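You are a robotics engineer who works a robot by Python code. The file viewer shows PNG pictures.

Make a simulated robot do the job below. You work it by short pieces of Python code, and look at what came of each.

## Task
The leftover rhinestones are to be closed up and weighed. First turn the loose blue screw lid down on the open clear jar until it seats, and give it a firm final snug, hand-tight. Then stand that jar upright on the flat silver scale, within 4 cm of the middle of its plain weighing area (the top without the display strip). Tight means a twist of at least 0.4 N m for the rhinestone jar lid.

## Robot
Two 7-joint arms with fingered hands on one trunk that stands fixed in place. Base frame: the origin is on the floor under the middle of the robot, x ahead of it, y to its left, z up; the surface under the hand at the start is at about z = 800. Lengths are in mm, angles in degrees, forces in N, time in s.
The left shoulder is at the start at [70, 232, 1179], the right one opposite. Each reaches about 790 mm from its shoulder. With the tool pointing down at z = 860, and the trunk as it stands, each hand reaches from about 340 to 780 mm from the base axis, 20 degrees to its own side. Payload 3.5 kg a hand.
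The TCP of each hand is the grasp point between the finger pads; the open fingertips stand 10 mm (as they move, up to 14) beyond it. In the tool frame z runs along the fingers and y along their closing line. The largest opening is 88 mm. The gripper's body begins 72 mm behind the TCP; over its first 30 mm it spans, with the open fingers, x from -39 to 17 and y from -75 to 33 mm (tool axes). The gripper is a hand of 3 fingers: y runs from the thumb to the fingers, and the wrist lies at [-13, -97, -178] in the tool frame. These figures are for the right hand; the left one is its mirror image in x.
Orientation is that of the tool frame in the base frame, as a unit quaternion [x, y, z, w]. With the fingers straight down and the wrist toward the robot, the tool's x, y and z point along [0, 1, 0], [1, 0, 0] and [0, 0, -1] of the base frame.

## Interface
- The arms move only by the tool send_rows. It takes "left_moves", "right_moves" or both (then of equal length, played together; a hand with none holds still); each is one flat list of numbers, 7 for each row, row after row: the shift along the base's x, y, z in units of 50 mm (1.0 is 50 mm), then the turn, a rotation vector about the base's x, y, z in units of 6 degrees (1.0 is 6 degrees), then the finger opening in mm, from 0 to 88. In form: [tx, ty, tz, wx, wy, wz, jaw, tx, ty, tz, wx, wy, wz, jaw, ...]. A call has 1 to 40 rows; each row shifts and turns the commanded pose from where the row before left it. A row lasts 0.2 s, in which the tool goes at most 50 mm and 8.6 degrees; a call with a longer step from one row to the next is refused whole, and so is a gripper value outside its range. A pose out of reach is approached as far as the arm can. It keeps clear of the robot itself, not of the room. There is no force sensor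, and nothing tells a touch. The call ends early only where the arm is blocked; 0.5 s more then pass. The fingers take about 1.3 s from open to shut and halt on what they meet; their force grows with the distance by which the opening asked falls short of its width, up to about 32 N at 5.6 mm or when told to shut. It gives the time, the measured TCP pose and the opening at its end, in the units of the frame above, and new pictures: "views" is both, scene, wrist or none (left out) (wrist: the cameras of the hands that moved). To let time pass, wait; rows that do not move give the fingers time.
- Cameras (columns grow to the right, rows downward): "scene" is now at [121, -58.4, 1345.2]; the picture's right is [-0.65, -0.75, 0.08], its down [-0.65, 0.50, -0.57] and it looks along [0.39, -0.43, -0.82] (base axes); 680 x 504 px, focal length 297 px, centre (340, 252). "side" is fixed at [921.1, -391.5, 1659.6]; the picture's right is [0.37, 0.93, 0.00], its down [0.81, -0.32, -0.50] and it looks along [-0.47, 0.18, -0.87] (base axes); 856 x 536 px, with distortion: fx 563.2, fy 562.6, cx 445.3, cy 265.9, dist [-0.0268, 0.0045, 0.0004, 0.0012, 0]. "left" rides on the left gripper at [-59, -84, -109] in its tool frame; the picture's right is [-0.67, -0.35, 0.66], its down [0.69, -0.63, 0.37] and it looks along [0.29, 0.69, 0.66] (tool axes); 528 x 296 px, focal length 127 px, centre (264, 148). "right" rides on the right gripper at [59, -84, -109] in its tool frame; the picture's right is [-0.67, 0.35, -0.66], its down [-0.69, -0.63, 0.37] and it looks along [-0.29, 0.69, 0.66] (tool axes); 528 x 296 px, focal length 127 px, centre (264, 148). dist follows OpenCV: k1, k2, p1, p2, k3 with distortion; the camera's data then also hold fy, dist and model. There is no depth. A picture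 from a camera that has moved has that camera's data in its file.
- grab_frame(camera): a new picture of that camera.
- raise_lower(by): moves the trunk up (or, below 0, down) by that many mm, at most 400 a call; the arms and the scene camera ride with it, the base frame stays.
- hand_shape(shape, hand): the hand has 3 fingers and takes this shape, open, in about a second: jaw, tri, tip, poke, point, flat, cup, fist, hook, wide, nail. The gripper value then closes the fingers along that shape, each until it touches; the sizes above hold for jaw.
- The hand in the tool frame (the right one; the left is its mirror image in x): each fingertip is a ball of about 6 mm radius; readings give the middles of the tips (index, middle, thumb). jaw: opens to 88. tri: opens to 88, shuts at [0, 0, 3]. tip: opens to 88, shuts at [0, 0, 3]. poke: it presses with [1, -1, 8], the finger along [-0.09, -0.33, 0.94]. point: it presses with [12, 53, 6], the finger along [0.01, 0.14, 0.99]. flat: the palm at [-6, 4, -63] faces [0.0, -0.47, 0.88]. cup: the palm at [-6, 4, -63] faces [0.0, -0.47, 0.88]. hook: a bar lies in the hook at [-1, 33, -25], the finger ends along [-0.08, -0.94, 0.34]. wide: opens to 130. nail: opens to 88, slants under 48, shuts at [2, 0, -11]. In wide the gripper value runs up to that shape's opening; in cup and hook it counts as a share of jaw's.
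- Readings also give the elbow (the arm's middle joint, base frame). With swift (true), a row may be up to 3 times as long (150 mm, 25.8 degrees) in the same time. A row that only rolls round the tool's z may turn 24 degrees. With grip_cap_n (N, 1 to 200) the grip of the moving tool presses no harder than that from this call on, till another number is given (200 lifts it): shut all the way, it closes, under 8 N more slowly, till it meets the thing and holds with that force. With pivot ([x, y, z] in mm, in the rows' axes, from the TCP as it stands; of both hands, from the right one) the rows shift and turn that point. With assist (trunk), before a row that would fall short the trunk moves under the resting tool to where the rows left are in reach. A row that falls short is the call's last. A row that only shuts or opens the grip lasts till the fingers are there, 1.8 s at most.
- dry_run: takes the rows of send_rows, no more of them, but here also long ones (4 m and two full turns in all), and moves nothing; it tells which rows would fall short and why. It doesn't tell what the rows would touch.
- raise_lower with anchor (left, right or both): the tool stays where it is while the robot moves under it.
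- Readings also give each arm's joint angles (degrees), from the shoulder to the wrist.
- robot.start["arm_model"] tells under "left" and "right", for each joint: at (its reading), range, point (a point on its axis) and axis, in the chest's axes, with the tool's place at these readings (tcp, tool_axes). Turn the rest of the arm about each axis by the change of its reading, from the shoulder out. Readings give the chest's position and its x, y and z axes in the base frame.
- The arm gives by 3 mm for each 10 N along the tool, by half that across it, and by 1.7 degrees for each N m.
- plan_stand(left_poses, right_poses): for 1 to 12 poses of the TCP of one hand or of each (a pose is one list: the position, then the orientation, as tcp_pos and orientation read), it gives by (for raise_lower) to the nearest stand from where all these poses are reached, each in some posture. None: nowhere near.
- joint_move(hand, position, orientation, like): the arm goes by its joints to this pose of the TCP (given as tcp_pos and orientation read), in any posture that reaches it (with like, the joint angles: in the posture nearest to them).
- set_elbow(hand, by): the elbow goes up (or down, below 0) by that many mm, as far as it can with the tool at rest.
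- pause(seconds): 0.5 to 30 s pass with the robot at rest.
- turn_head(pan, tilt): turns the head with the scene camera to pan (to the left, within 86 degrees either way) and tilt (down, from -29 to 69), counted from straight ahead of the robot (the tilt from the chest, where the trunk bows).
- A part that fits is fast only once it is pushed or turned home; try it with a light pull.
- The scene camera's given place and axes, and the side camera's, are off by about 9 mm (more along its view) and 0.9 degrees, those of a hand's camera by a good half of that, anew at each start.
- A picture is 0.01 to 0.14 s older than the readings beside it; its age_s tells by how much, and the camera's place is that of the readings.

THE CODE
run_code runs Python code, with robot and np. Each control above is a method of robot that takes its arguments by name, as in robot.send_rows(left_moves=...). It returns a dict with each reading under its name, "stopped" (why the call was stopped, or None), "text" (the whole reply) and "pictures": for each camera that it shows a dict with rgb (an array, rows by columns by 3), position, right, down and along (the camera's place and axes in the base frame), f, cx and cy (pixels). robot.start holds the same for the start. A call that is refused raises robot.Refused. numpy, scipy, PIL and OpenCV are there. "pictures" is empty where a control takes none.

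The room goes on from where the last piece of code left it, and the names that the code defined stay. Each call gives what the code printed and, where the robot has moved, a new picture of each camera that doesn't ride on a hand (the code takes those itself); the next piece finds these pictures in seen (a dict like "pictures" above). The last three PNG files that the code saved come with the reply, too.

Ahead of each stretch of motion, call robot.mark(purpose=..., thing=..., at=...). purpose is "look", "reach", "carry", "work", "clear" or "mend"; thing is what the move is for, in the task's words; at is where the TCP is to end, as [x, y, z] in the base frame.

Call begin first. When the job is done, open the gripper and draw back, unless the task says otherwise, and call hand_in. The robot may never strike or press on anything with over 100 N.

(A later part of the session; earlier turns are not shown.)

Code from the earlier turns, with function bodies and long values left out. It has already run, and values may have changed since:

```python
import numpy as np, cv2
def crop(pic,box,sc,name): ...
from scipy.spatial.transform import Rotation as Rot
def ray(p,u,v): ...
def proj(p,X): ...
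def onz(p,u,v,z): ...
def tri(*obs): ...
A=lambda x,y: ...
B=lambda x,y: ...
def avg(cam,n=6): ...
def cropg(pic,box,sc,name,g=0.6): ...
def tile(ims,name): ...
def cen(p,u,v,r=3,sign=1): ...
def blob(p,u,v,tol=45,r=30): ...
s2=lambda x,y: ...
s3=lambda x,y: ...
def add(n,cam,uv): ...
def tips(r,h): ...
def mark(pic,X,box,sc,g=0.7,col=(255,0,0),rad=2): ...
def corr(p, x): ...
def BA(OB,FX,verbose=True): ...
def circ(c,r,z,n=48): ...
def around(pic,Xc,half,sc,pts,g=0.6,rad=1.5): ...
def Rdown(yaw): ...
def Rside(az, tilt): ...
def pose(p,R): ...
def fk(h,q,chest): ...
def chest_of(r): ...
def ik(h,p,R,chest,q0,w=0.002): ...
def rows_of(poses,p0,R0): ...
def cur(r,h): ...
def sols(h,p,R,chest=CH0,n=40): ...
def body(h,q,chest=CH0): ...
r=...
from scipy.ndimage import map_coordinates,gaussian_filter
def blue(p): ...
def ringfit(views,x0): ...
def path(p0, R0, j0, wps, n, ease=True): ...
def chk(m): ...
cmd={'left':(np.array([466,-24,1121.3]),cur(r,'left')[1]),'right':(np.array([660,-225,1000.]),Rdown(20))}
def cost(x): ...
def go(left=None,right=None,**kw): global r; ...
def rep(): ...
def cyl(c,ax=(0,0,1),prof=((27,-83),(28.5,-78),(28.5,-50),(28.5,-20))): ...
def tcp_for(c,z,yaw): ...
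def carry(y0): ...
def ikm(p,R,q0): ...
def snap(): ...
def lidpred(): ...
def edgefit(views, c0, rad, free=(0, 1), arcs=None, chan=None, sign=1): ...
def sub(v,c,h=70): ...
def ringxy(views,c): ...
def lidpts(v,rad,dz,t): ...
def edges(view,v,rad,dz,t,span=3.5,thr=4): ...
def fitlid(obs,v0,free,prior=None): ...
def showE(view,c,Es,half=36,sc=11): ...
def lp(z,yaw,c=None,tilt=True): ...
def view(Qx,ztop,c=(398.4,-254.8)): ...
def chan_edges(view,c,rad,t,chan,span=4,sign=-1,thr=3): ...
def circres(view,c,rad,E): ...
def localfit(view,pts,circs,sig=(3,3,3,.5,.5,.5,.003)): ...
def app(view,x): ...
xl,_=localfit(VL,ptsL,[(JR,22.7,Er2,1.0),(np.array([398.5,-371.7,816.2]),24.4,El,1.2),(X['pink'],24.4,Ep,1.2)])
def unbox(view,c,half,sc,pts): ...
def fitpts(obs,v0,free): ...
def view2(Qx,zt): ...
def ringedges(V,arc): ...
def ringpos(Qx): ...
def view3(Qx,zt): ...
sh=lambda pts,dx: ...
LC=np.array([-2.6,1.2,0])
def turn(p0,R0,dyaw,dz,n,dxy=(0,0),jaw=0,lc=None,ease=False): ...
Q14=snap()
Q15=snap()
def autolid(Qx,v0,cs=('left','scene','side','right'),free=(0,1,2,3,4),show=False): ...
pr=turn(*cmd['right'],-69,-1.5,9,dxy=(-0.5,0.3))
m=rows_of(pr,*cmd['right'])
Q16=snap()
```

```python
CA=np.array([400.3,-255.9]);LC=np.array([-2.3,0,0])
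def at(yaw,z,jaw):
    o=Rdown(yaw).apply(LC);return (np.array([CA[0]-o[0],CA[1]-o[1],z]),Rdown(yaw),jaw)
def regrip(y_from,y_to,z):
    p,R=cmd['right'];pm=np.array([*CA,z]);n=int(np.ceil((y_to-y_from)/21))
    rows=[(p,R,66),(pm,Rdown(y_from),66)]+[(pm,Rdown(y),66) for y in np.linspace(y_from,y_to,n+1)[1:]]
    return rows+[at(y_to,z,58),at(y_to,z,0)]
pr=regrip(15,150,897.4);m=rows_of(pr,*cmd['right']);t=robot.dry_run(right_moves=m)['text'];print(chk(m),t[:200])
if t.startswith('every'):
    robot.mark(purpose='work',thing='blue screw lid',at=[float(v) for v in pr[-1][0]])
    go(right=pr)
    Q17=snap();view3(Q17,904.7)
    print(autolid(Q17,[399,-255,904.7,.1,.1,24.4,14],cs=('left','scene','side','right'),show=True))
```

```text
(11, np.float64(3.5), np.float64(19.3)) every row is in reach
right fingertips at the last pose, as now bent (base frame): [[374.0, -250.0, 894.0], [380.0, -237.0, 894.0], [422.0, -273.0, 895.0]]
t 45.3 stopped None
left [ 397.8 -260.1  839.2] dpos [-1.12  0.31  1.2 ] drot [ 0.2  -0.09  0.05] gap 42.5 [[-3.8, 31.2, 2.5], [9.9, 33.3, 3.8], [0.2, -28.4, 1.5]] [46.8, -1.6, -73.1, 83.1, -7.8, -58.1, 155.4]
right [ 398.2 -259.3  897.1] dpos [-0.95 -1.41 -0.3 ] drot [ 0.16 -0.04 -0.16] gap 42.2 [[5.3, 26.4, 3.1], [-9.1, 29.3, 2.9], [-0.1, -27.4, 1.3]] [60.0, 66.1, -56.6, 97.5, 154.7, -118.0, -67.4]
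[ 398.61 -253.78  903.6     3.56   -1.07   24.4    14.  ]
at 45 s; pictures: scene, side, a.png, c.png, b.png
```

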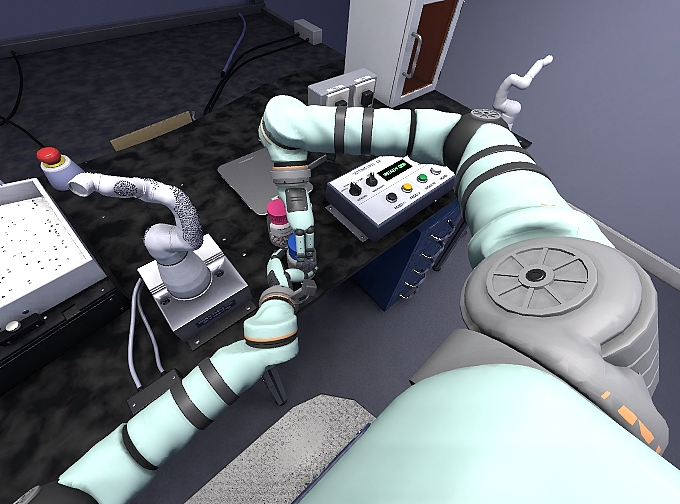

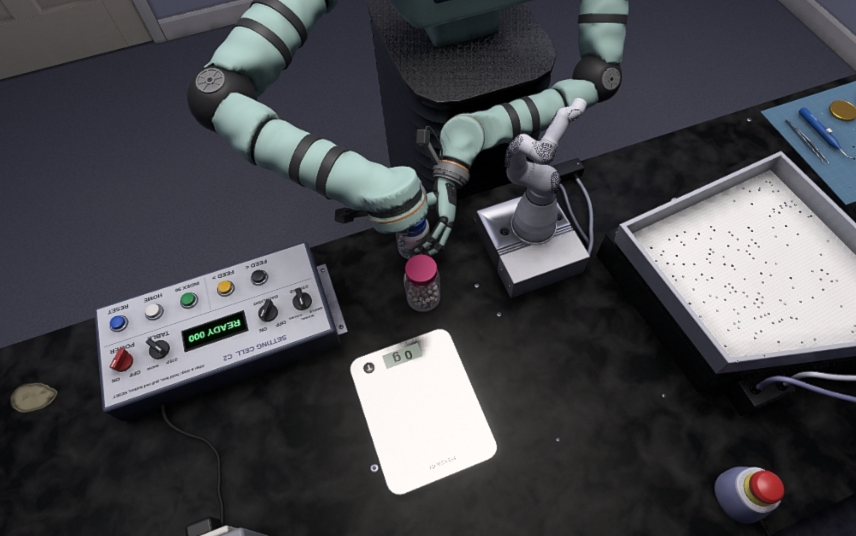

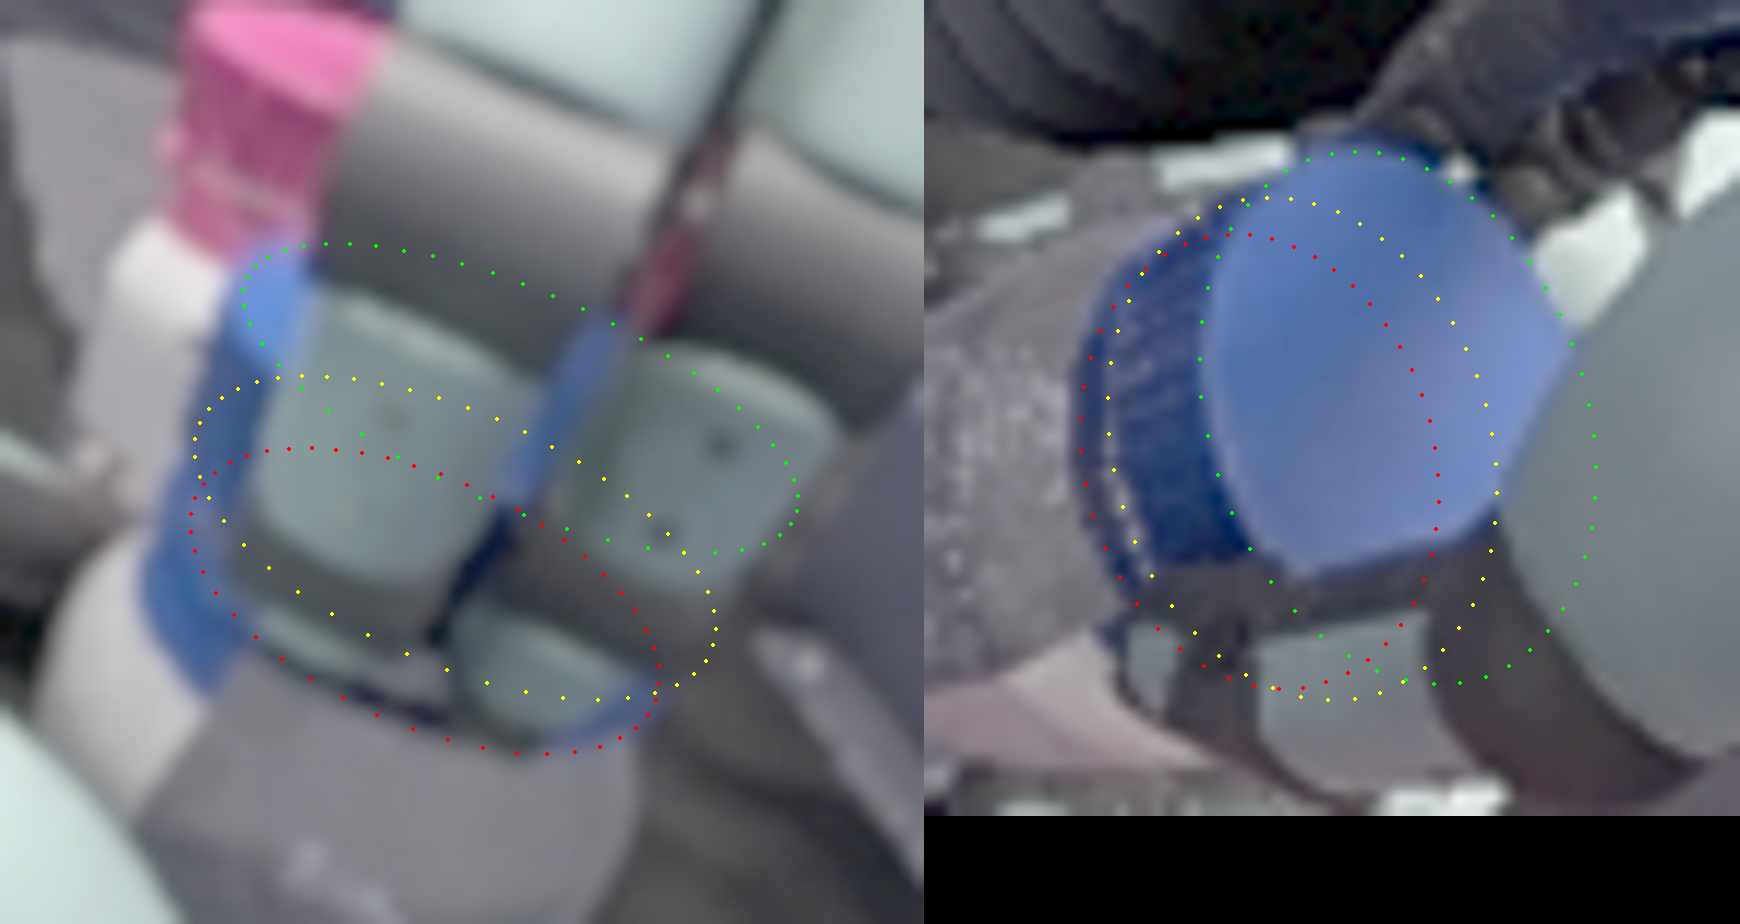

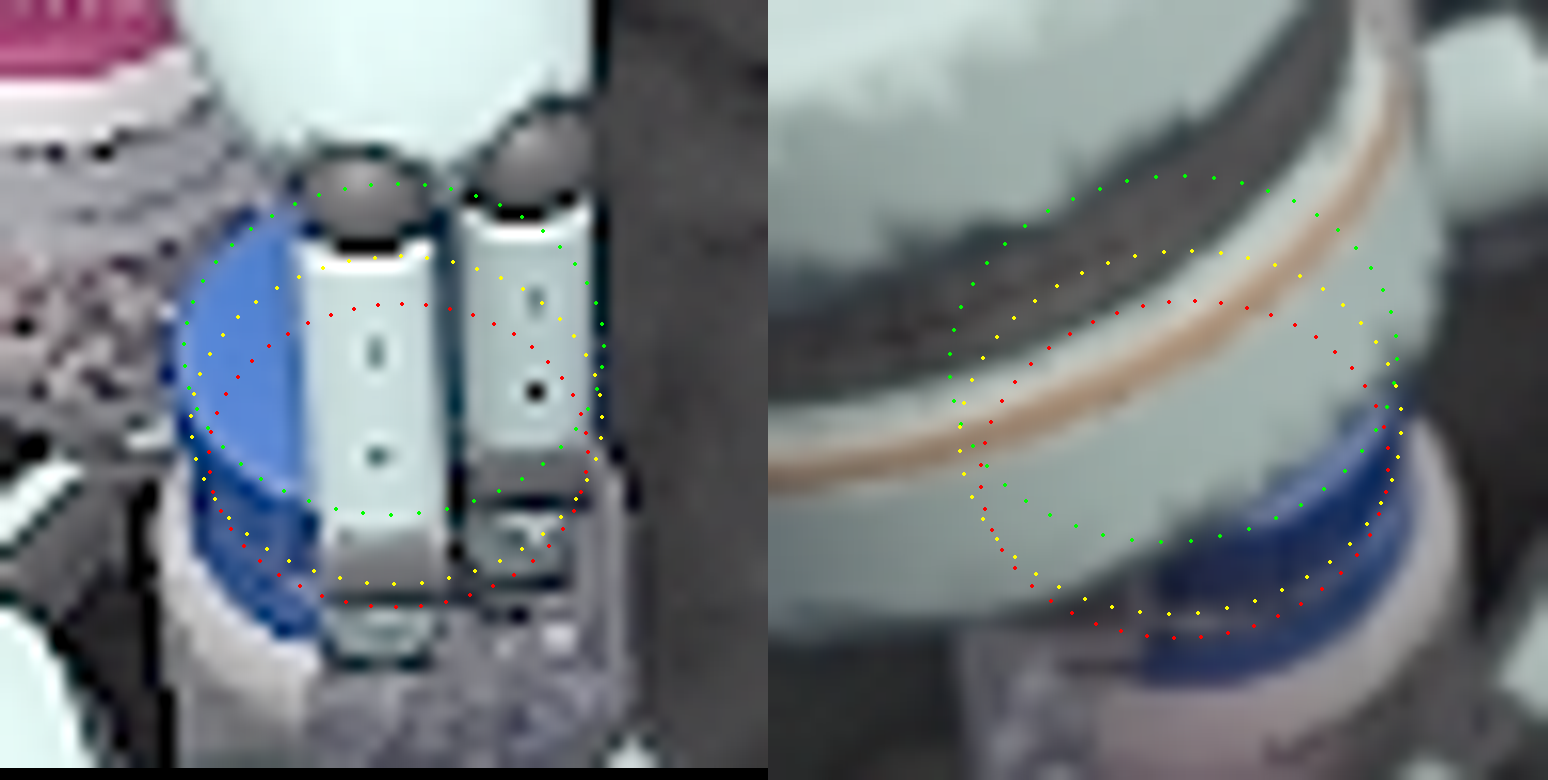

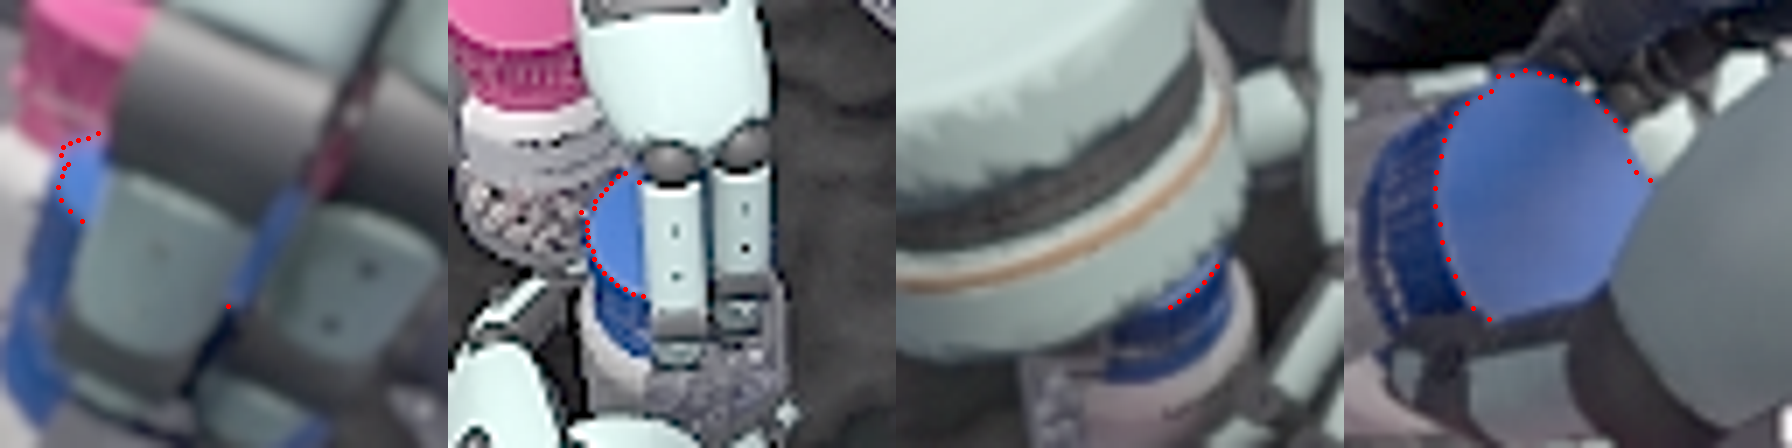

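```python
LC=np.array([-4,0.5,0])
pr=turn(*cmd['right'],-138,-2.0,18,dxy=(-0.2,-1.4),ease=True);m=rows_of(pr,*cmd['right']);t=robot.dry_run(right_moves=m)['text'];print(chk(m),t[:100])
if t.startswith('every'):
    robot.mark(purpose='work',thing='blue screw lid',at=[float(v) for v in pr[-1][0]])
    go(right=pr)
    Q18=snap();view3(Q18,902.5)
    print(autolid(Q18,[398.5,-255,903,.1,.1,24.4,14],cs=('left','scene','side'),show=True))
```

```text
(18, np.float64(0.6), np.float64(8.3)) every row is in reach
right fingertips at the last pose, as now bent (base frame): [[424.0, -242.0, 
t 49.4 stopped None
left [ 397.5 -260.5  839.2] dpos [-1.42 -0.09  1.2 ] drot [ 0.2  -0.09  0.05] gap 41.4 [[-4.6, 30.2, 2.9], [8.6, 32.2, 2.6], [0.8, -28.1, 2.0]] [46.8, -1.7, -73.3, 82.5, -8.2, -57.5, 155.7]
right [ 396.9 -252.6  895.8] dpos [-2.3  -0.83  0.4 ] drot [0.16 0.02 0.34] gap 38.9 [[4.8, 25.9, 2.8], [-9.2, 27.6, 2.6], [0.1, -27.2, 3.1]] [36.5, 83.7, -46.0, 138.9, 60.1, -70.9, 83.0]
[ 398.17 -255.94  903.97    1.15   -0.92   24.4    14.  ]
at 49 s; pictures: scene, side, a.png, c.png, b.png
```

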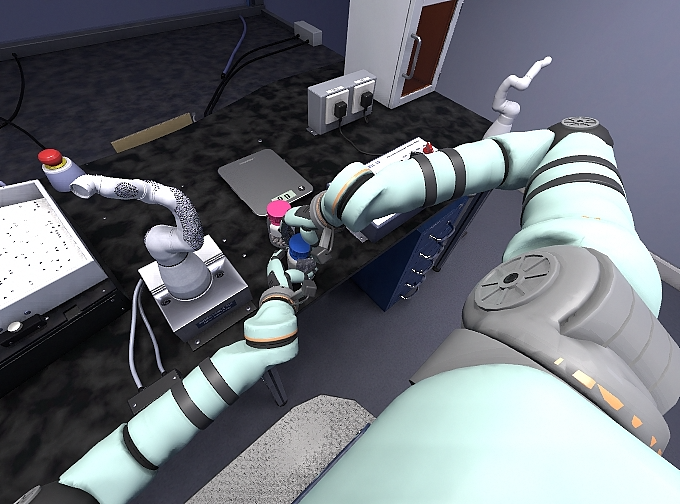

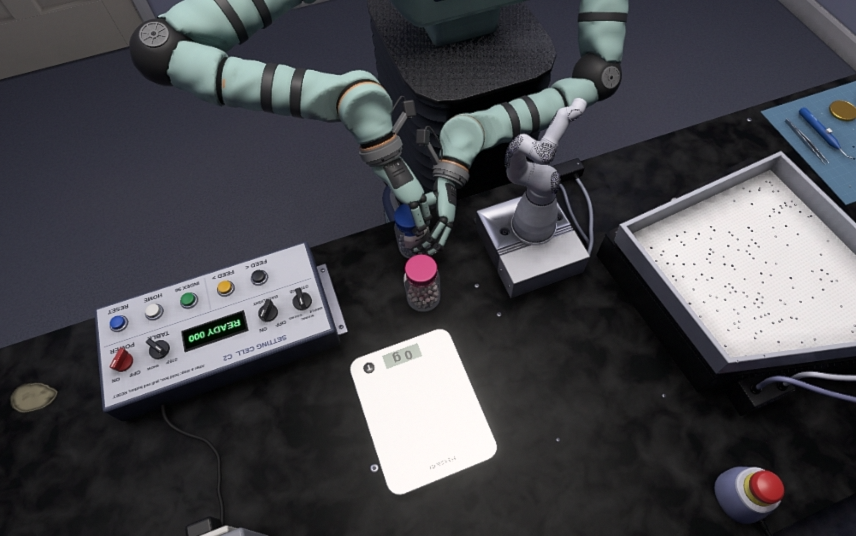

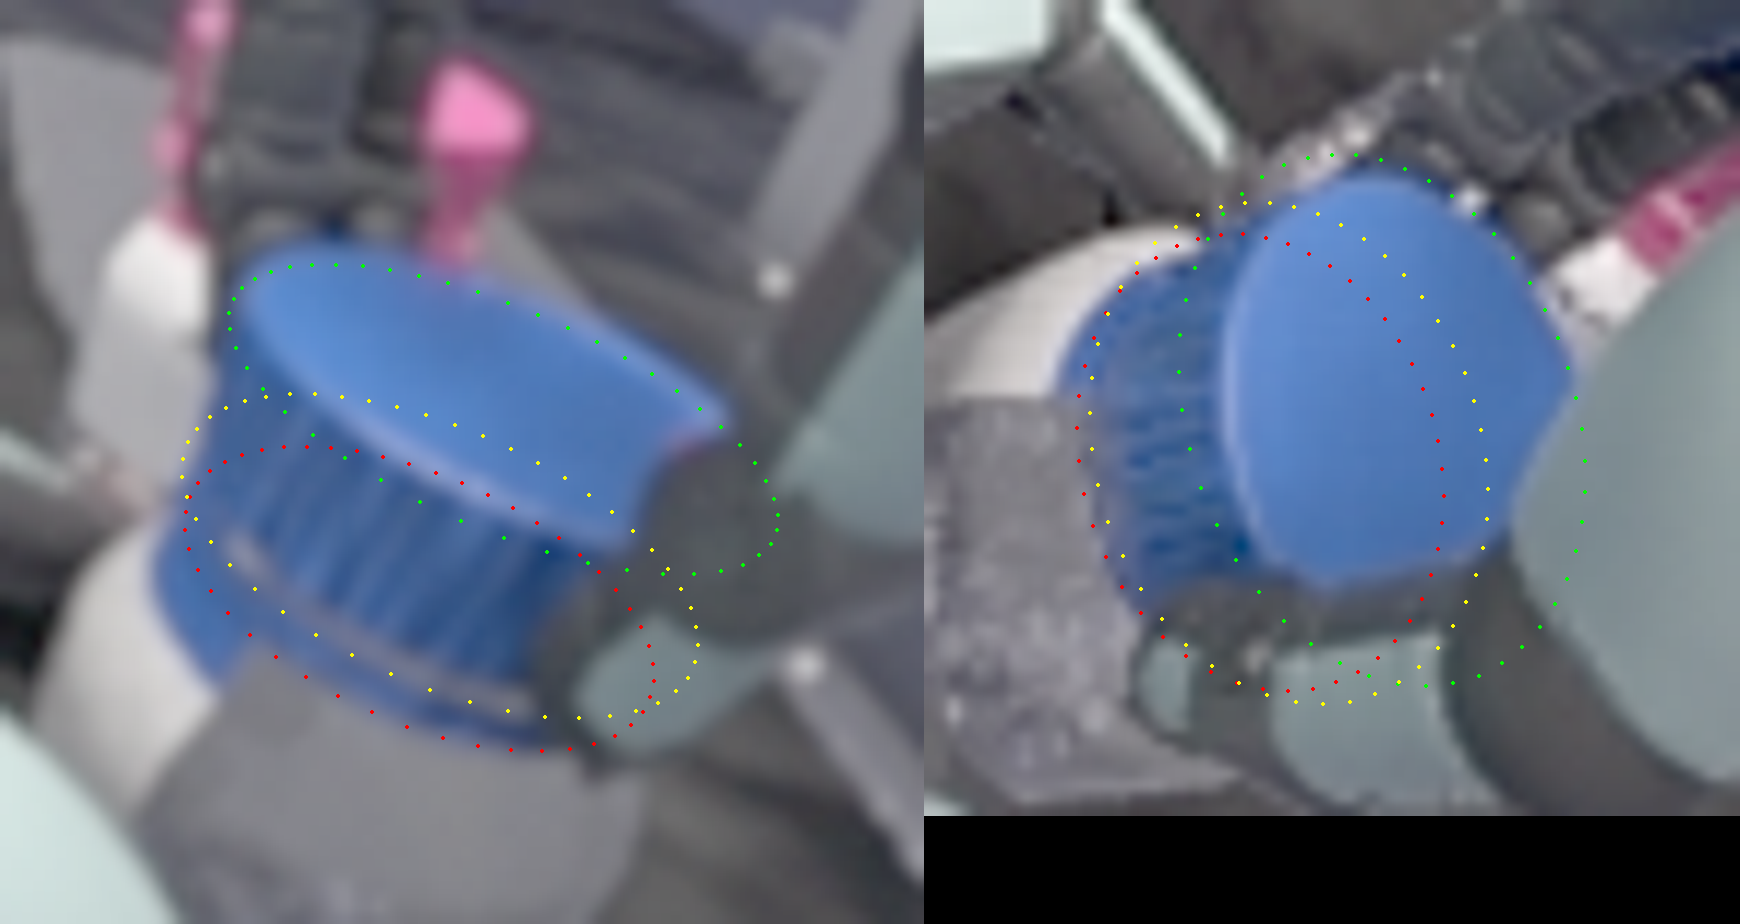

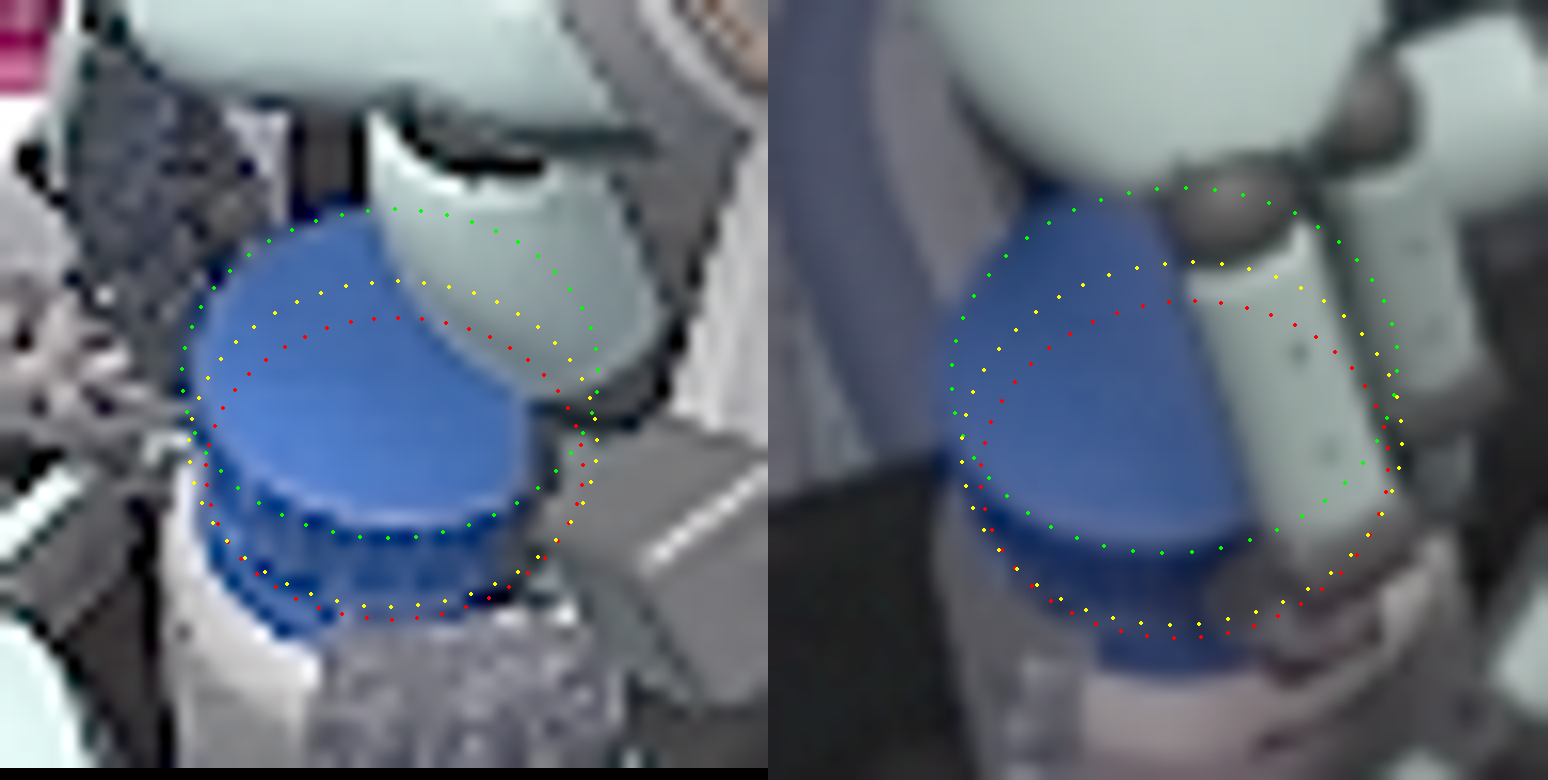

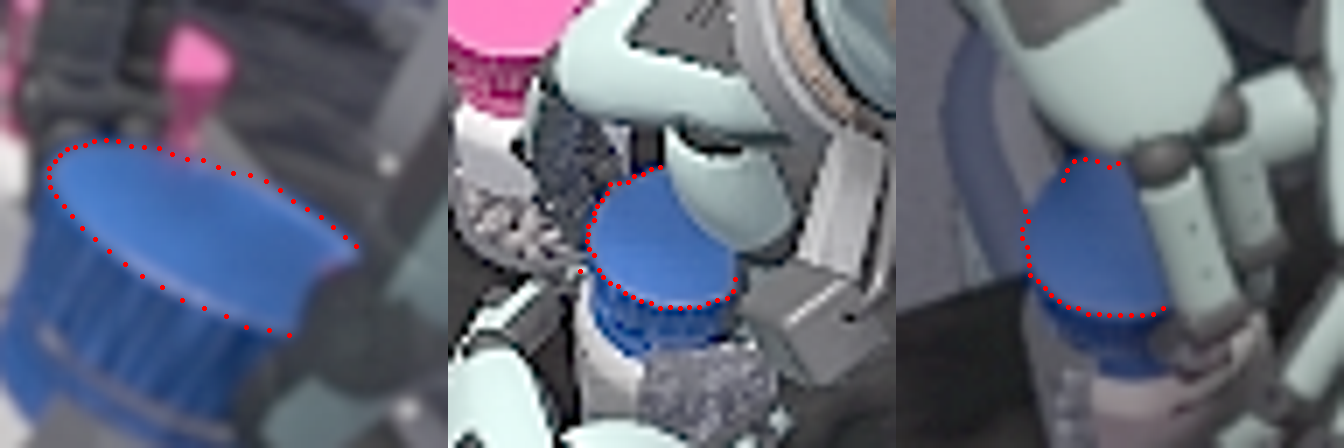

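```python
def cycle(y_from,y_end,z,dz,y0=150):
    global CA,LC
    CA=np.array([401.0,-254.7]);LC=np.array([-2.6,0.3,0])
    pr=regrip(y_from,y0,z)
    pr+=turn(pr[-1][0],pr[-1][1],y_end-y0,dz,int(np.ceil((y0-y_end)/8.4+1.4)),dxy=(-0.5*(y0-y_end)/138,-1.1*(y0-y_end)/138),ease=True)
    m=rows_of(pr,*cmd['right']);t=robot.dry_run(right_moves=m)['text'];print(chk(m),t[:60])
    if t.startswith('every'):
        robot.mark(purpose='work',thing='blue screw lid',at=[float(v) for v in pr[-1][0]])
        go(right=pr)
cycle(12,12,897.6,-1.3)
Q19=snap();view3(Q19,902.5)
print(autolid(Q19,[398.5,-255,903,.1,.1,24.4,14],cs=('left','scene','side'),show=False))
```

```text
(29, np.float64(4.1), np.float64(19.7)) every row is in reach
right fingertips at the last pose, as 
t 57.2 stopped None
left [ 397.8 -262.3  836.7] dpos [-1.12 -1.89 -1.3 ] drot [ 0.55 -0.35 -0.25] gap 37.7 [[-6.2, 25.3, 1.7], [8.9, 26.4, 0.9], [5.3, -22.0, 0.6]] [46.7, -1.9, -73.5, 82.3, -8.4, -57.6, 155.5]
right [ 400.3 -253.7  898.2] dpos [ 0.63 -0.38  1.9 ] drot [ 0.57 -0.02  0.34] gap 12.2 [[4.4, 9.3, 2.6], [-9.2, 12.2, 1.5], [4.0, 3.3, -3.1]] [38.1, 84.9, -47.5, 138.7, 60.1, -69.1, 82.8]
[ 400.3  -264.26  902.7     9.     -9.86   24.4    14.  ]
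at 59 s; pictures: scene, side, a.png, c.png
```

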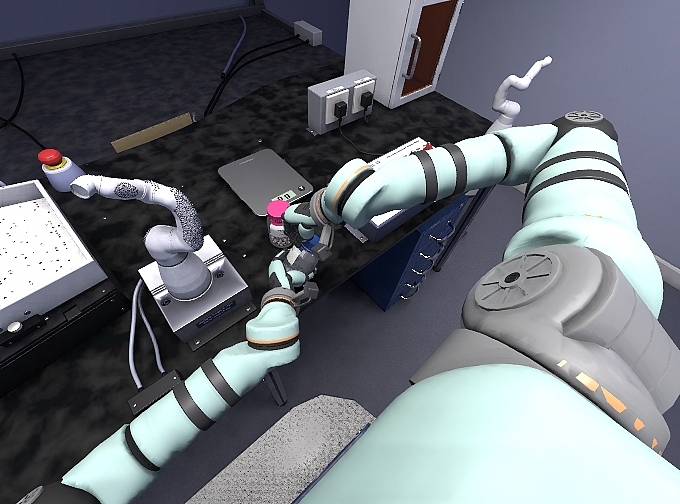

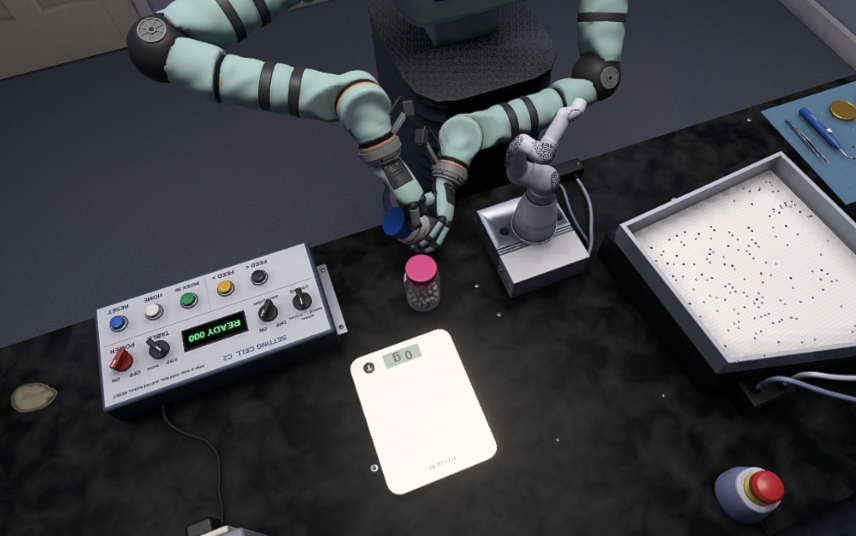

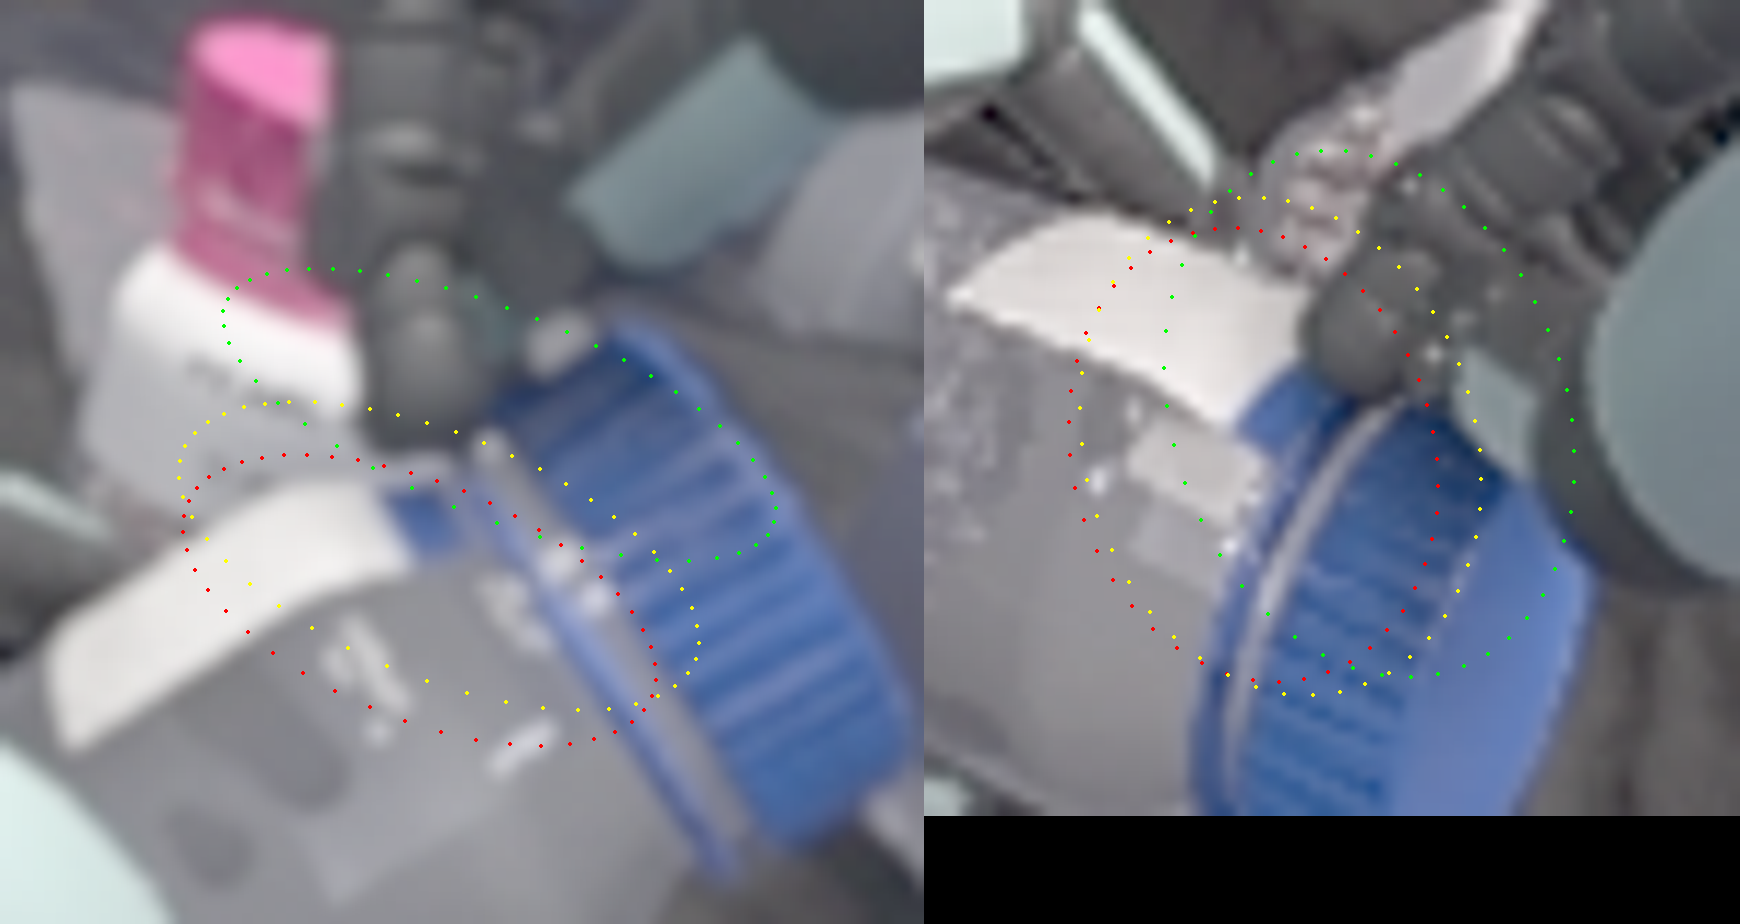

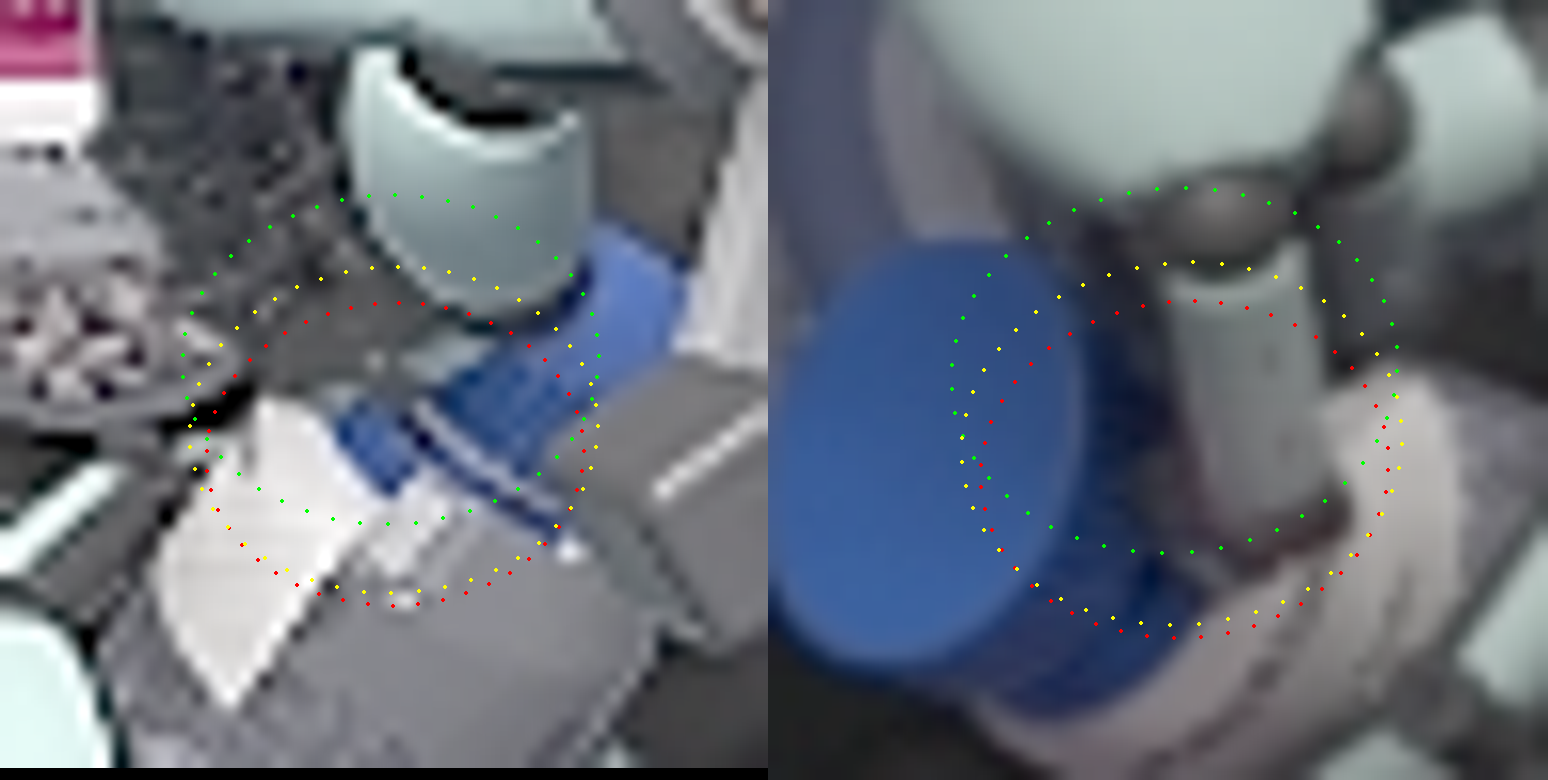

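```python
Q20=snap();r=robot.grab_frame(camera='left') if False else r
TP=np.vstack([tips(r,'left'),tips(r,'right')]);print(TP)
c3=[398,-262,850]
around(app(Q20['left'],xl),c3,90,6,[TP],g=.6,rad=3).save('a.png')
around(Q20['right'],c3,90,6,[TP],g=.6,rad=3).save('b.png')
tile([around(Q20['scene'],c3,42,10,[TP],g=.6,rad=3),around(Q20['side'],c3,45,10,[TP],g=.6,rad=3)],'c.png')
print(np.abs(Q20['side']['rgb'].astype(float)-Q19['side']['rgb'])[195:260,375:445].max())
```

```text
[[ 423.42 -263.23  841.6 ]
 [ 423.57 -255.45  828.58]
 [ 375.78 -263.36  831.56]
 [ 408.45 -247.39  895.67]
 [ 414.18 -260.06  896.64]
 [ 402.67 -249.12  901.35]]
50.0
at 59 s; pictures: a.png, b.png, c.png
```

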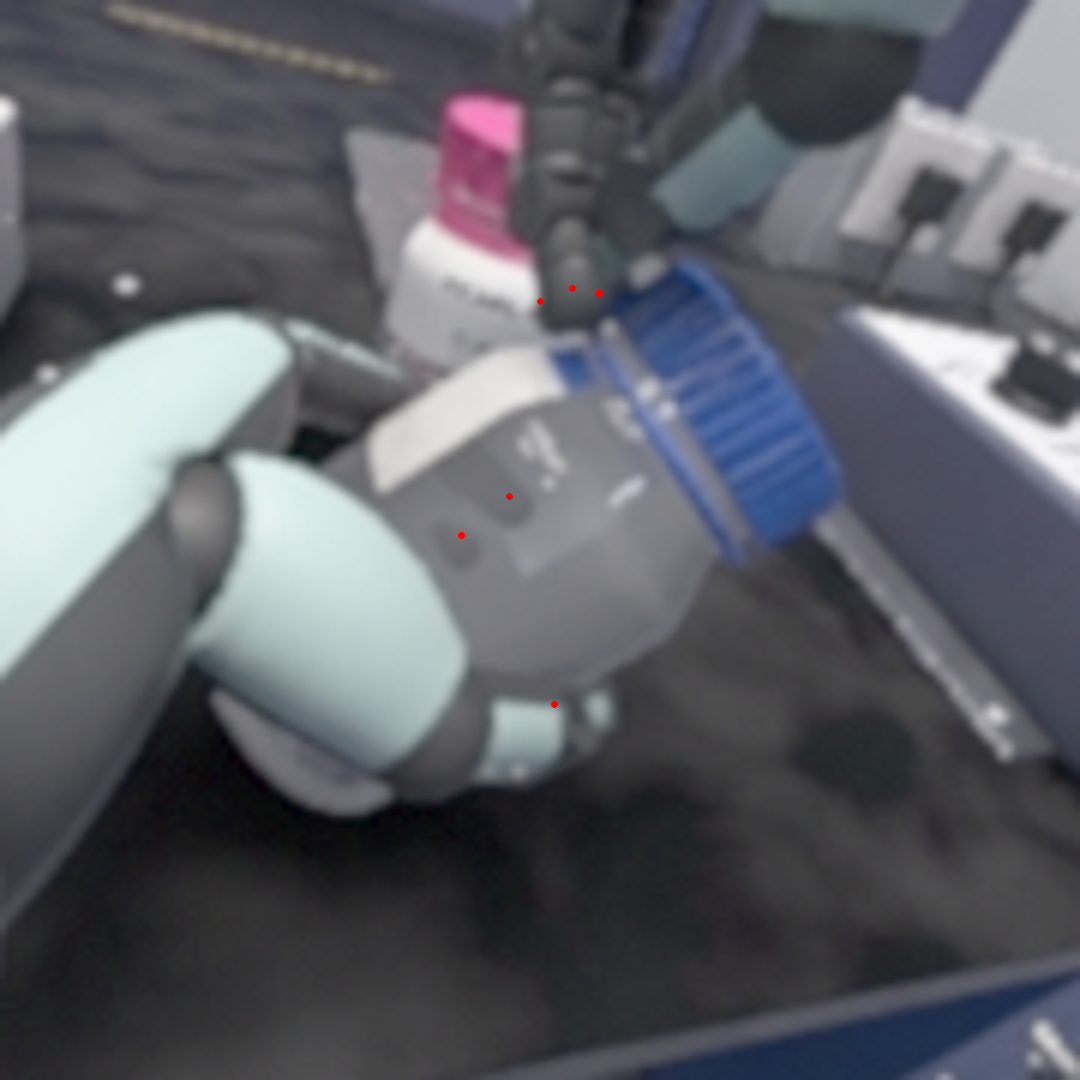

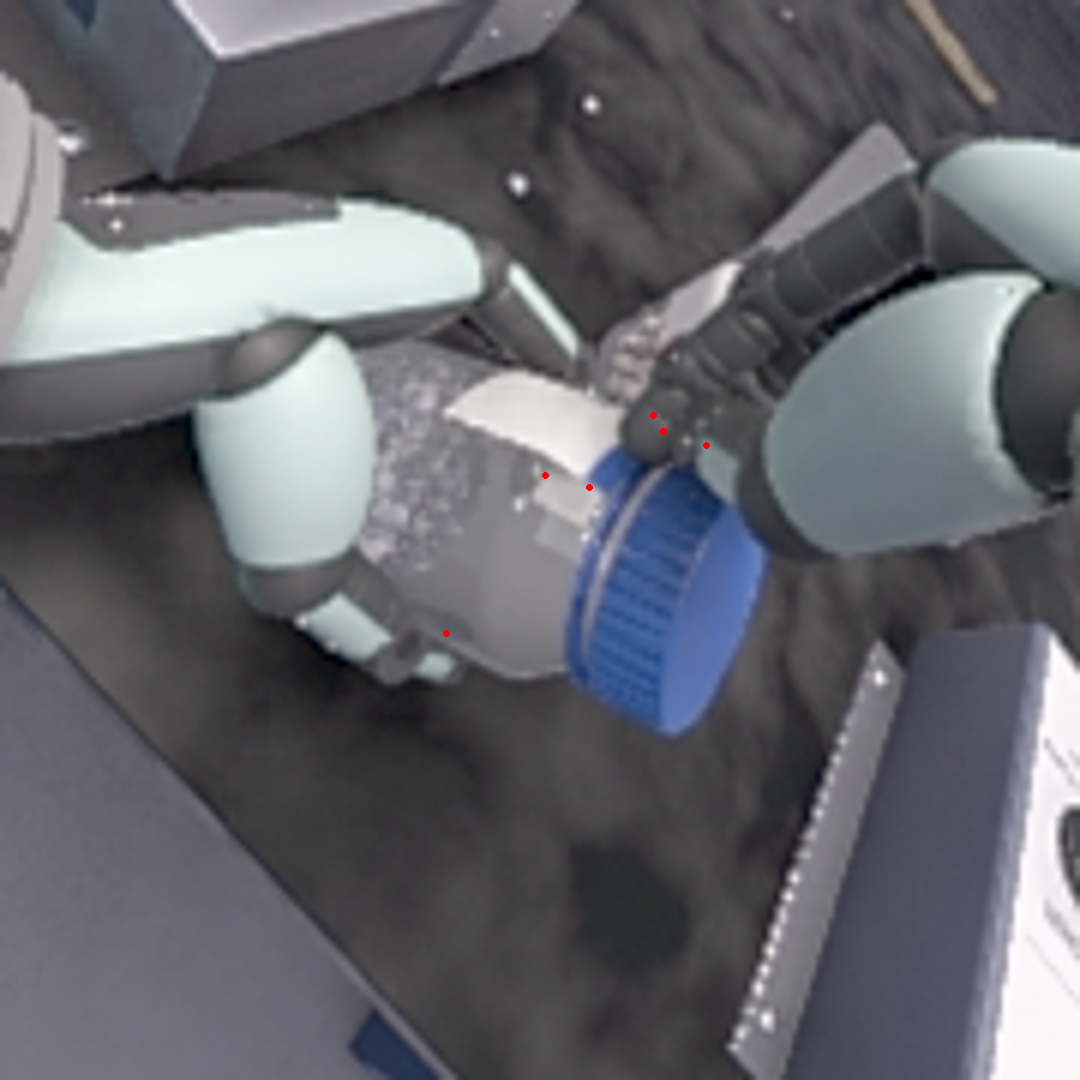

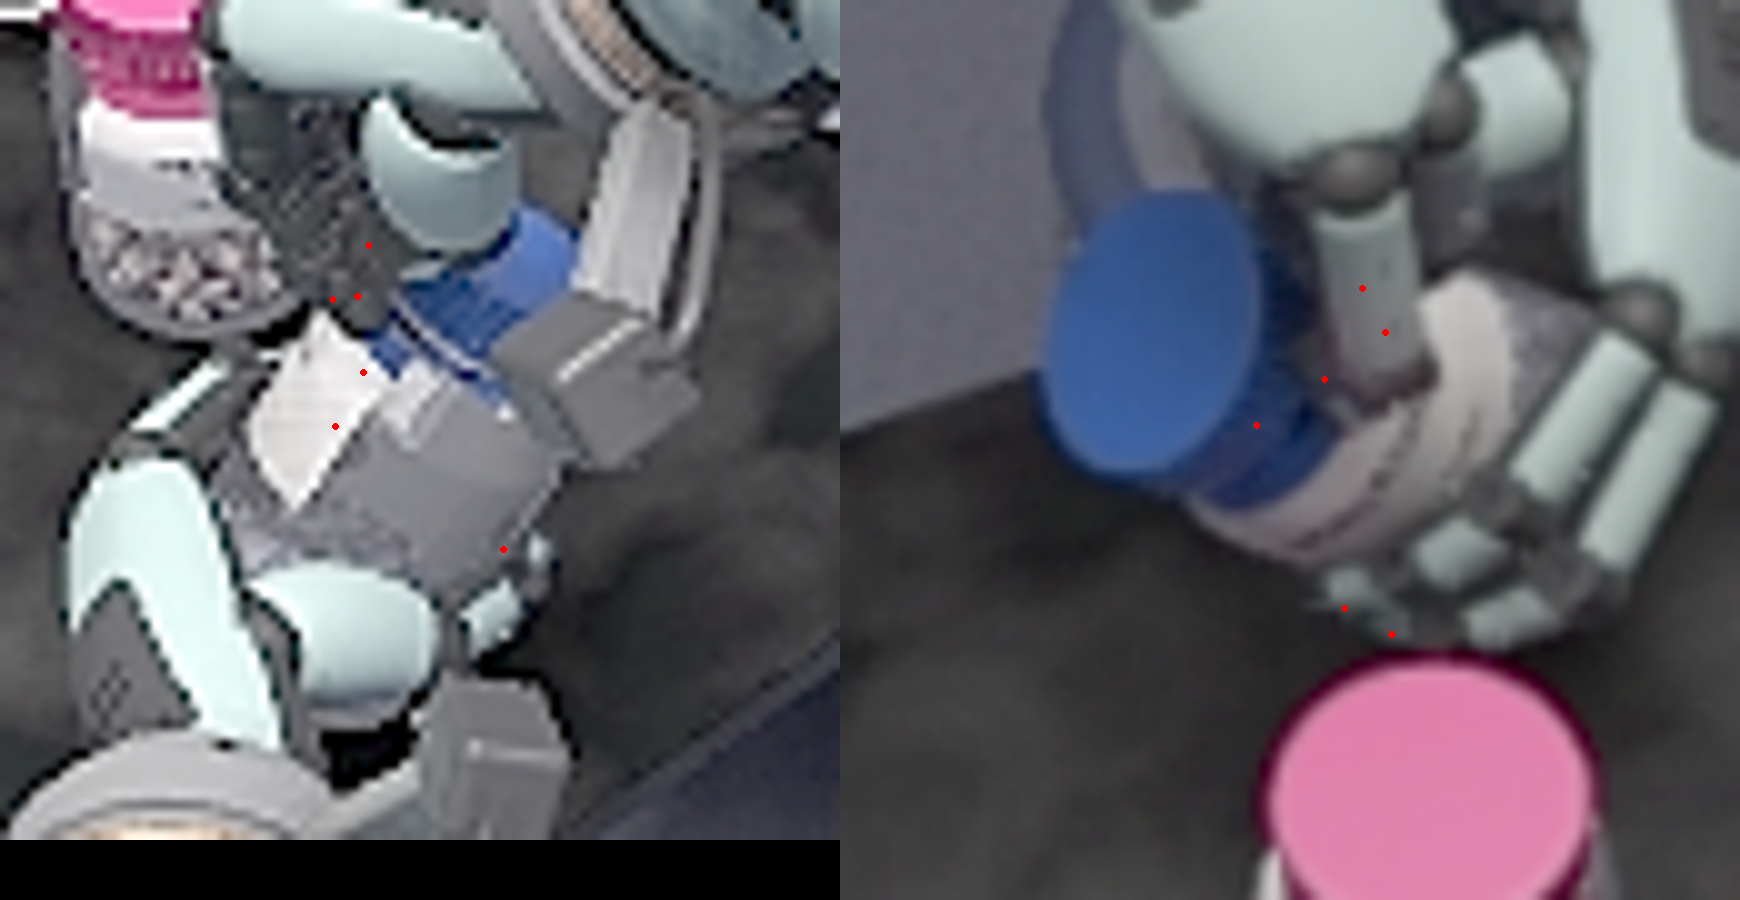

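```python
def Rtilt(ang,yaw=12): return Rot.from_rotvec(np.radians([ang,0,0]))*Rdown(yaw)
p0_,R0_=cmd['right']
pr=[(p0_+[0,1,8],R0_,0),(p0_+[0,-2,22],Rtilt(4),20),(p0_+[0,-14,34],Rtilt(11),40),(p0_+[0,-30,38],Rtilt(18),58),(p0_+[0,-44,35],Rtilt(25),72),(p0_+[0,-52,30],Rtilt(31),72)]
m=rows_of(pr,*cmd['right']);t=robot.dry_run(right_moves=m)['text'];print(chk(m),t[:200])
if t.startswith('every'):
    robot.mark(purpose='mend',thing='jar leaning in the left hand',at=[float(v) for v in pr[-1][0]])
    go(right=pr)
    Q21=snap();TP=np.vstack([tips(r,'left'),tips(r,'right')]);c3=[398,-270,860]
    around(app(Q21['left'],xl),c3,70,8,[TP],g=.6,rad=3).save('a.png')
    around(Q21['right'],c3,60,9,[TP],g=.6,rad=3).save('b.png')
    tile([around(Q21['scene'],c3,42,10,[TP],g=.6,rad=3),around(Q21['side'],c3,45,10,[TP],g=.6,rad=3)],'c.png')
```

```text
(6, np.float64(17.0), np.float64(7.0)) every row is in reach
right fingertips at the last pose, as now bent (base frame): [[398.0, -302.0, 928.0], [412.0, -311.0, 919.0], [409.0, -308.0, 930.0]]
t 61.2 stopped None
left [ 398.6 -260.3  839.8] dpos [-0.32  0.11  1.8 ] drot [ 0.19  0.05 -0.03] gap 37.9 [[-4.1, 26.2, 2.1], [9.7, 23.5, 1.8], [-3.1, -22.2, 1.9]] [46.6, -1.6, -73.2, 82.6, -8.3, -57.4, 155.8]
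right [ 398.9 -307.   926.5] dpos [-0.77 -1.68  0.2 ] drot [-0.05 -0.14  0.01] gap 72.5 [[4.5, 41.8, 2.9], [-9.2, 41.8, 3.7], [-0.3, -42.9, 3.0]] [17.5, 105.9, -40.0, 124.7, 137.1, -8.6, -11.0]
at 61 s; pictures: scene, side, a.png, b.png, c.png
```

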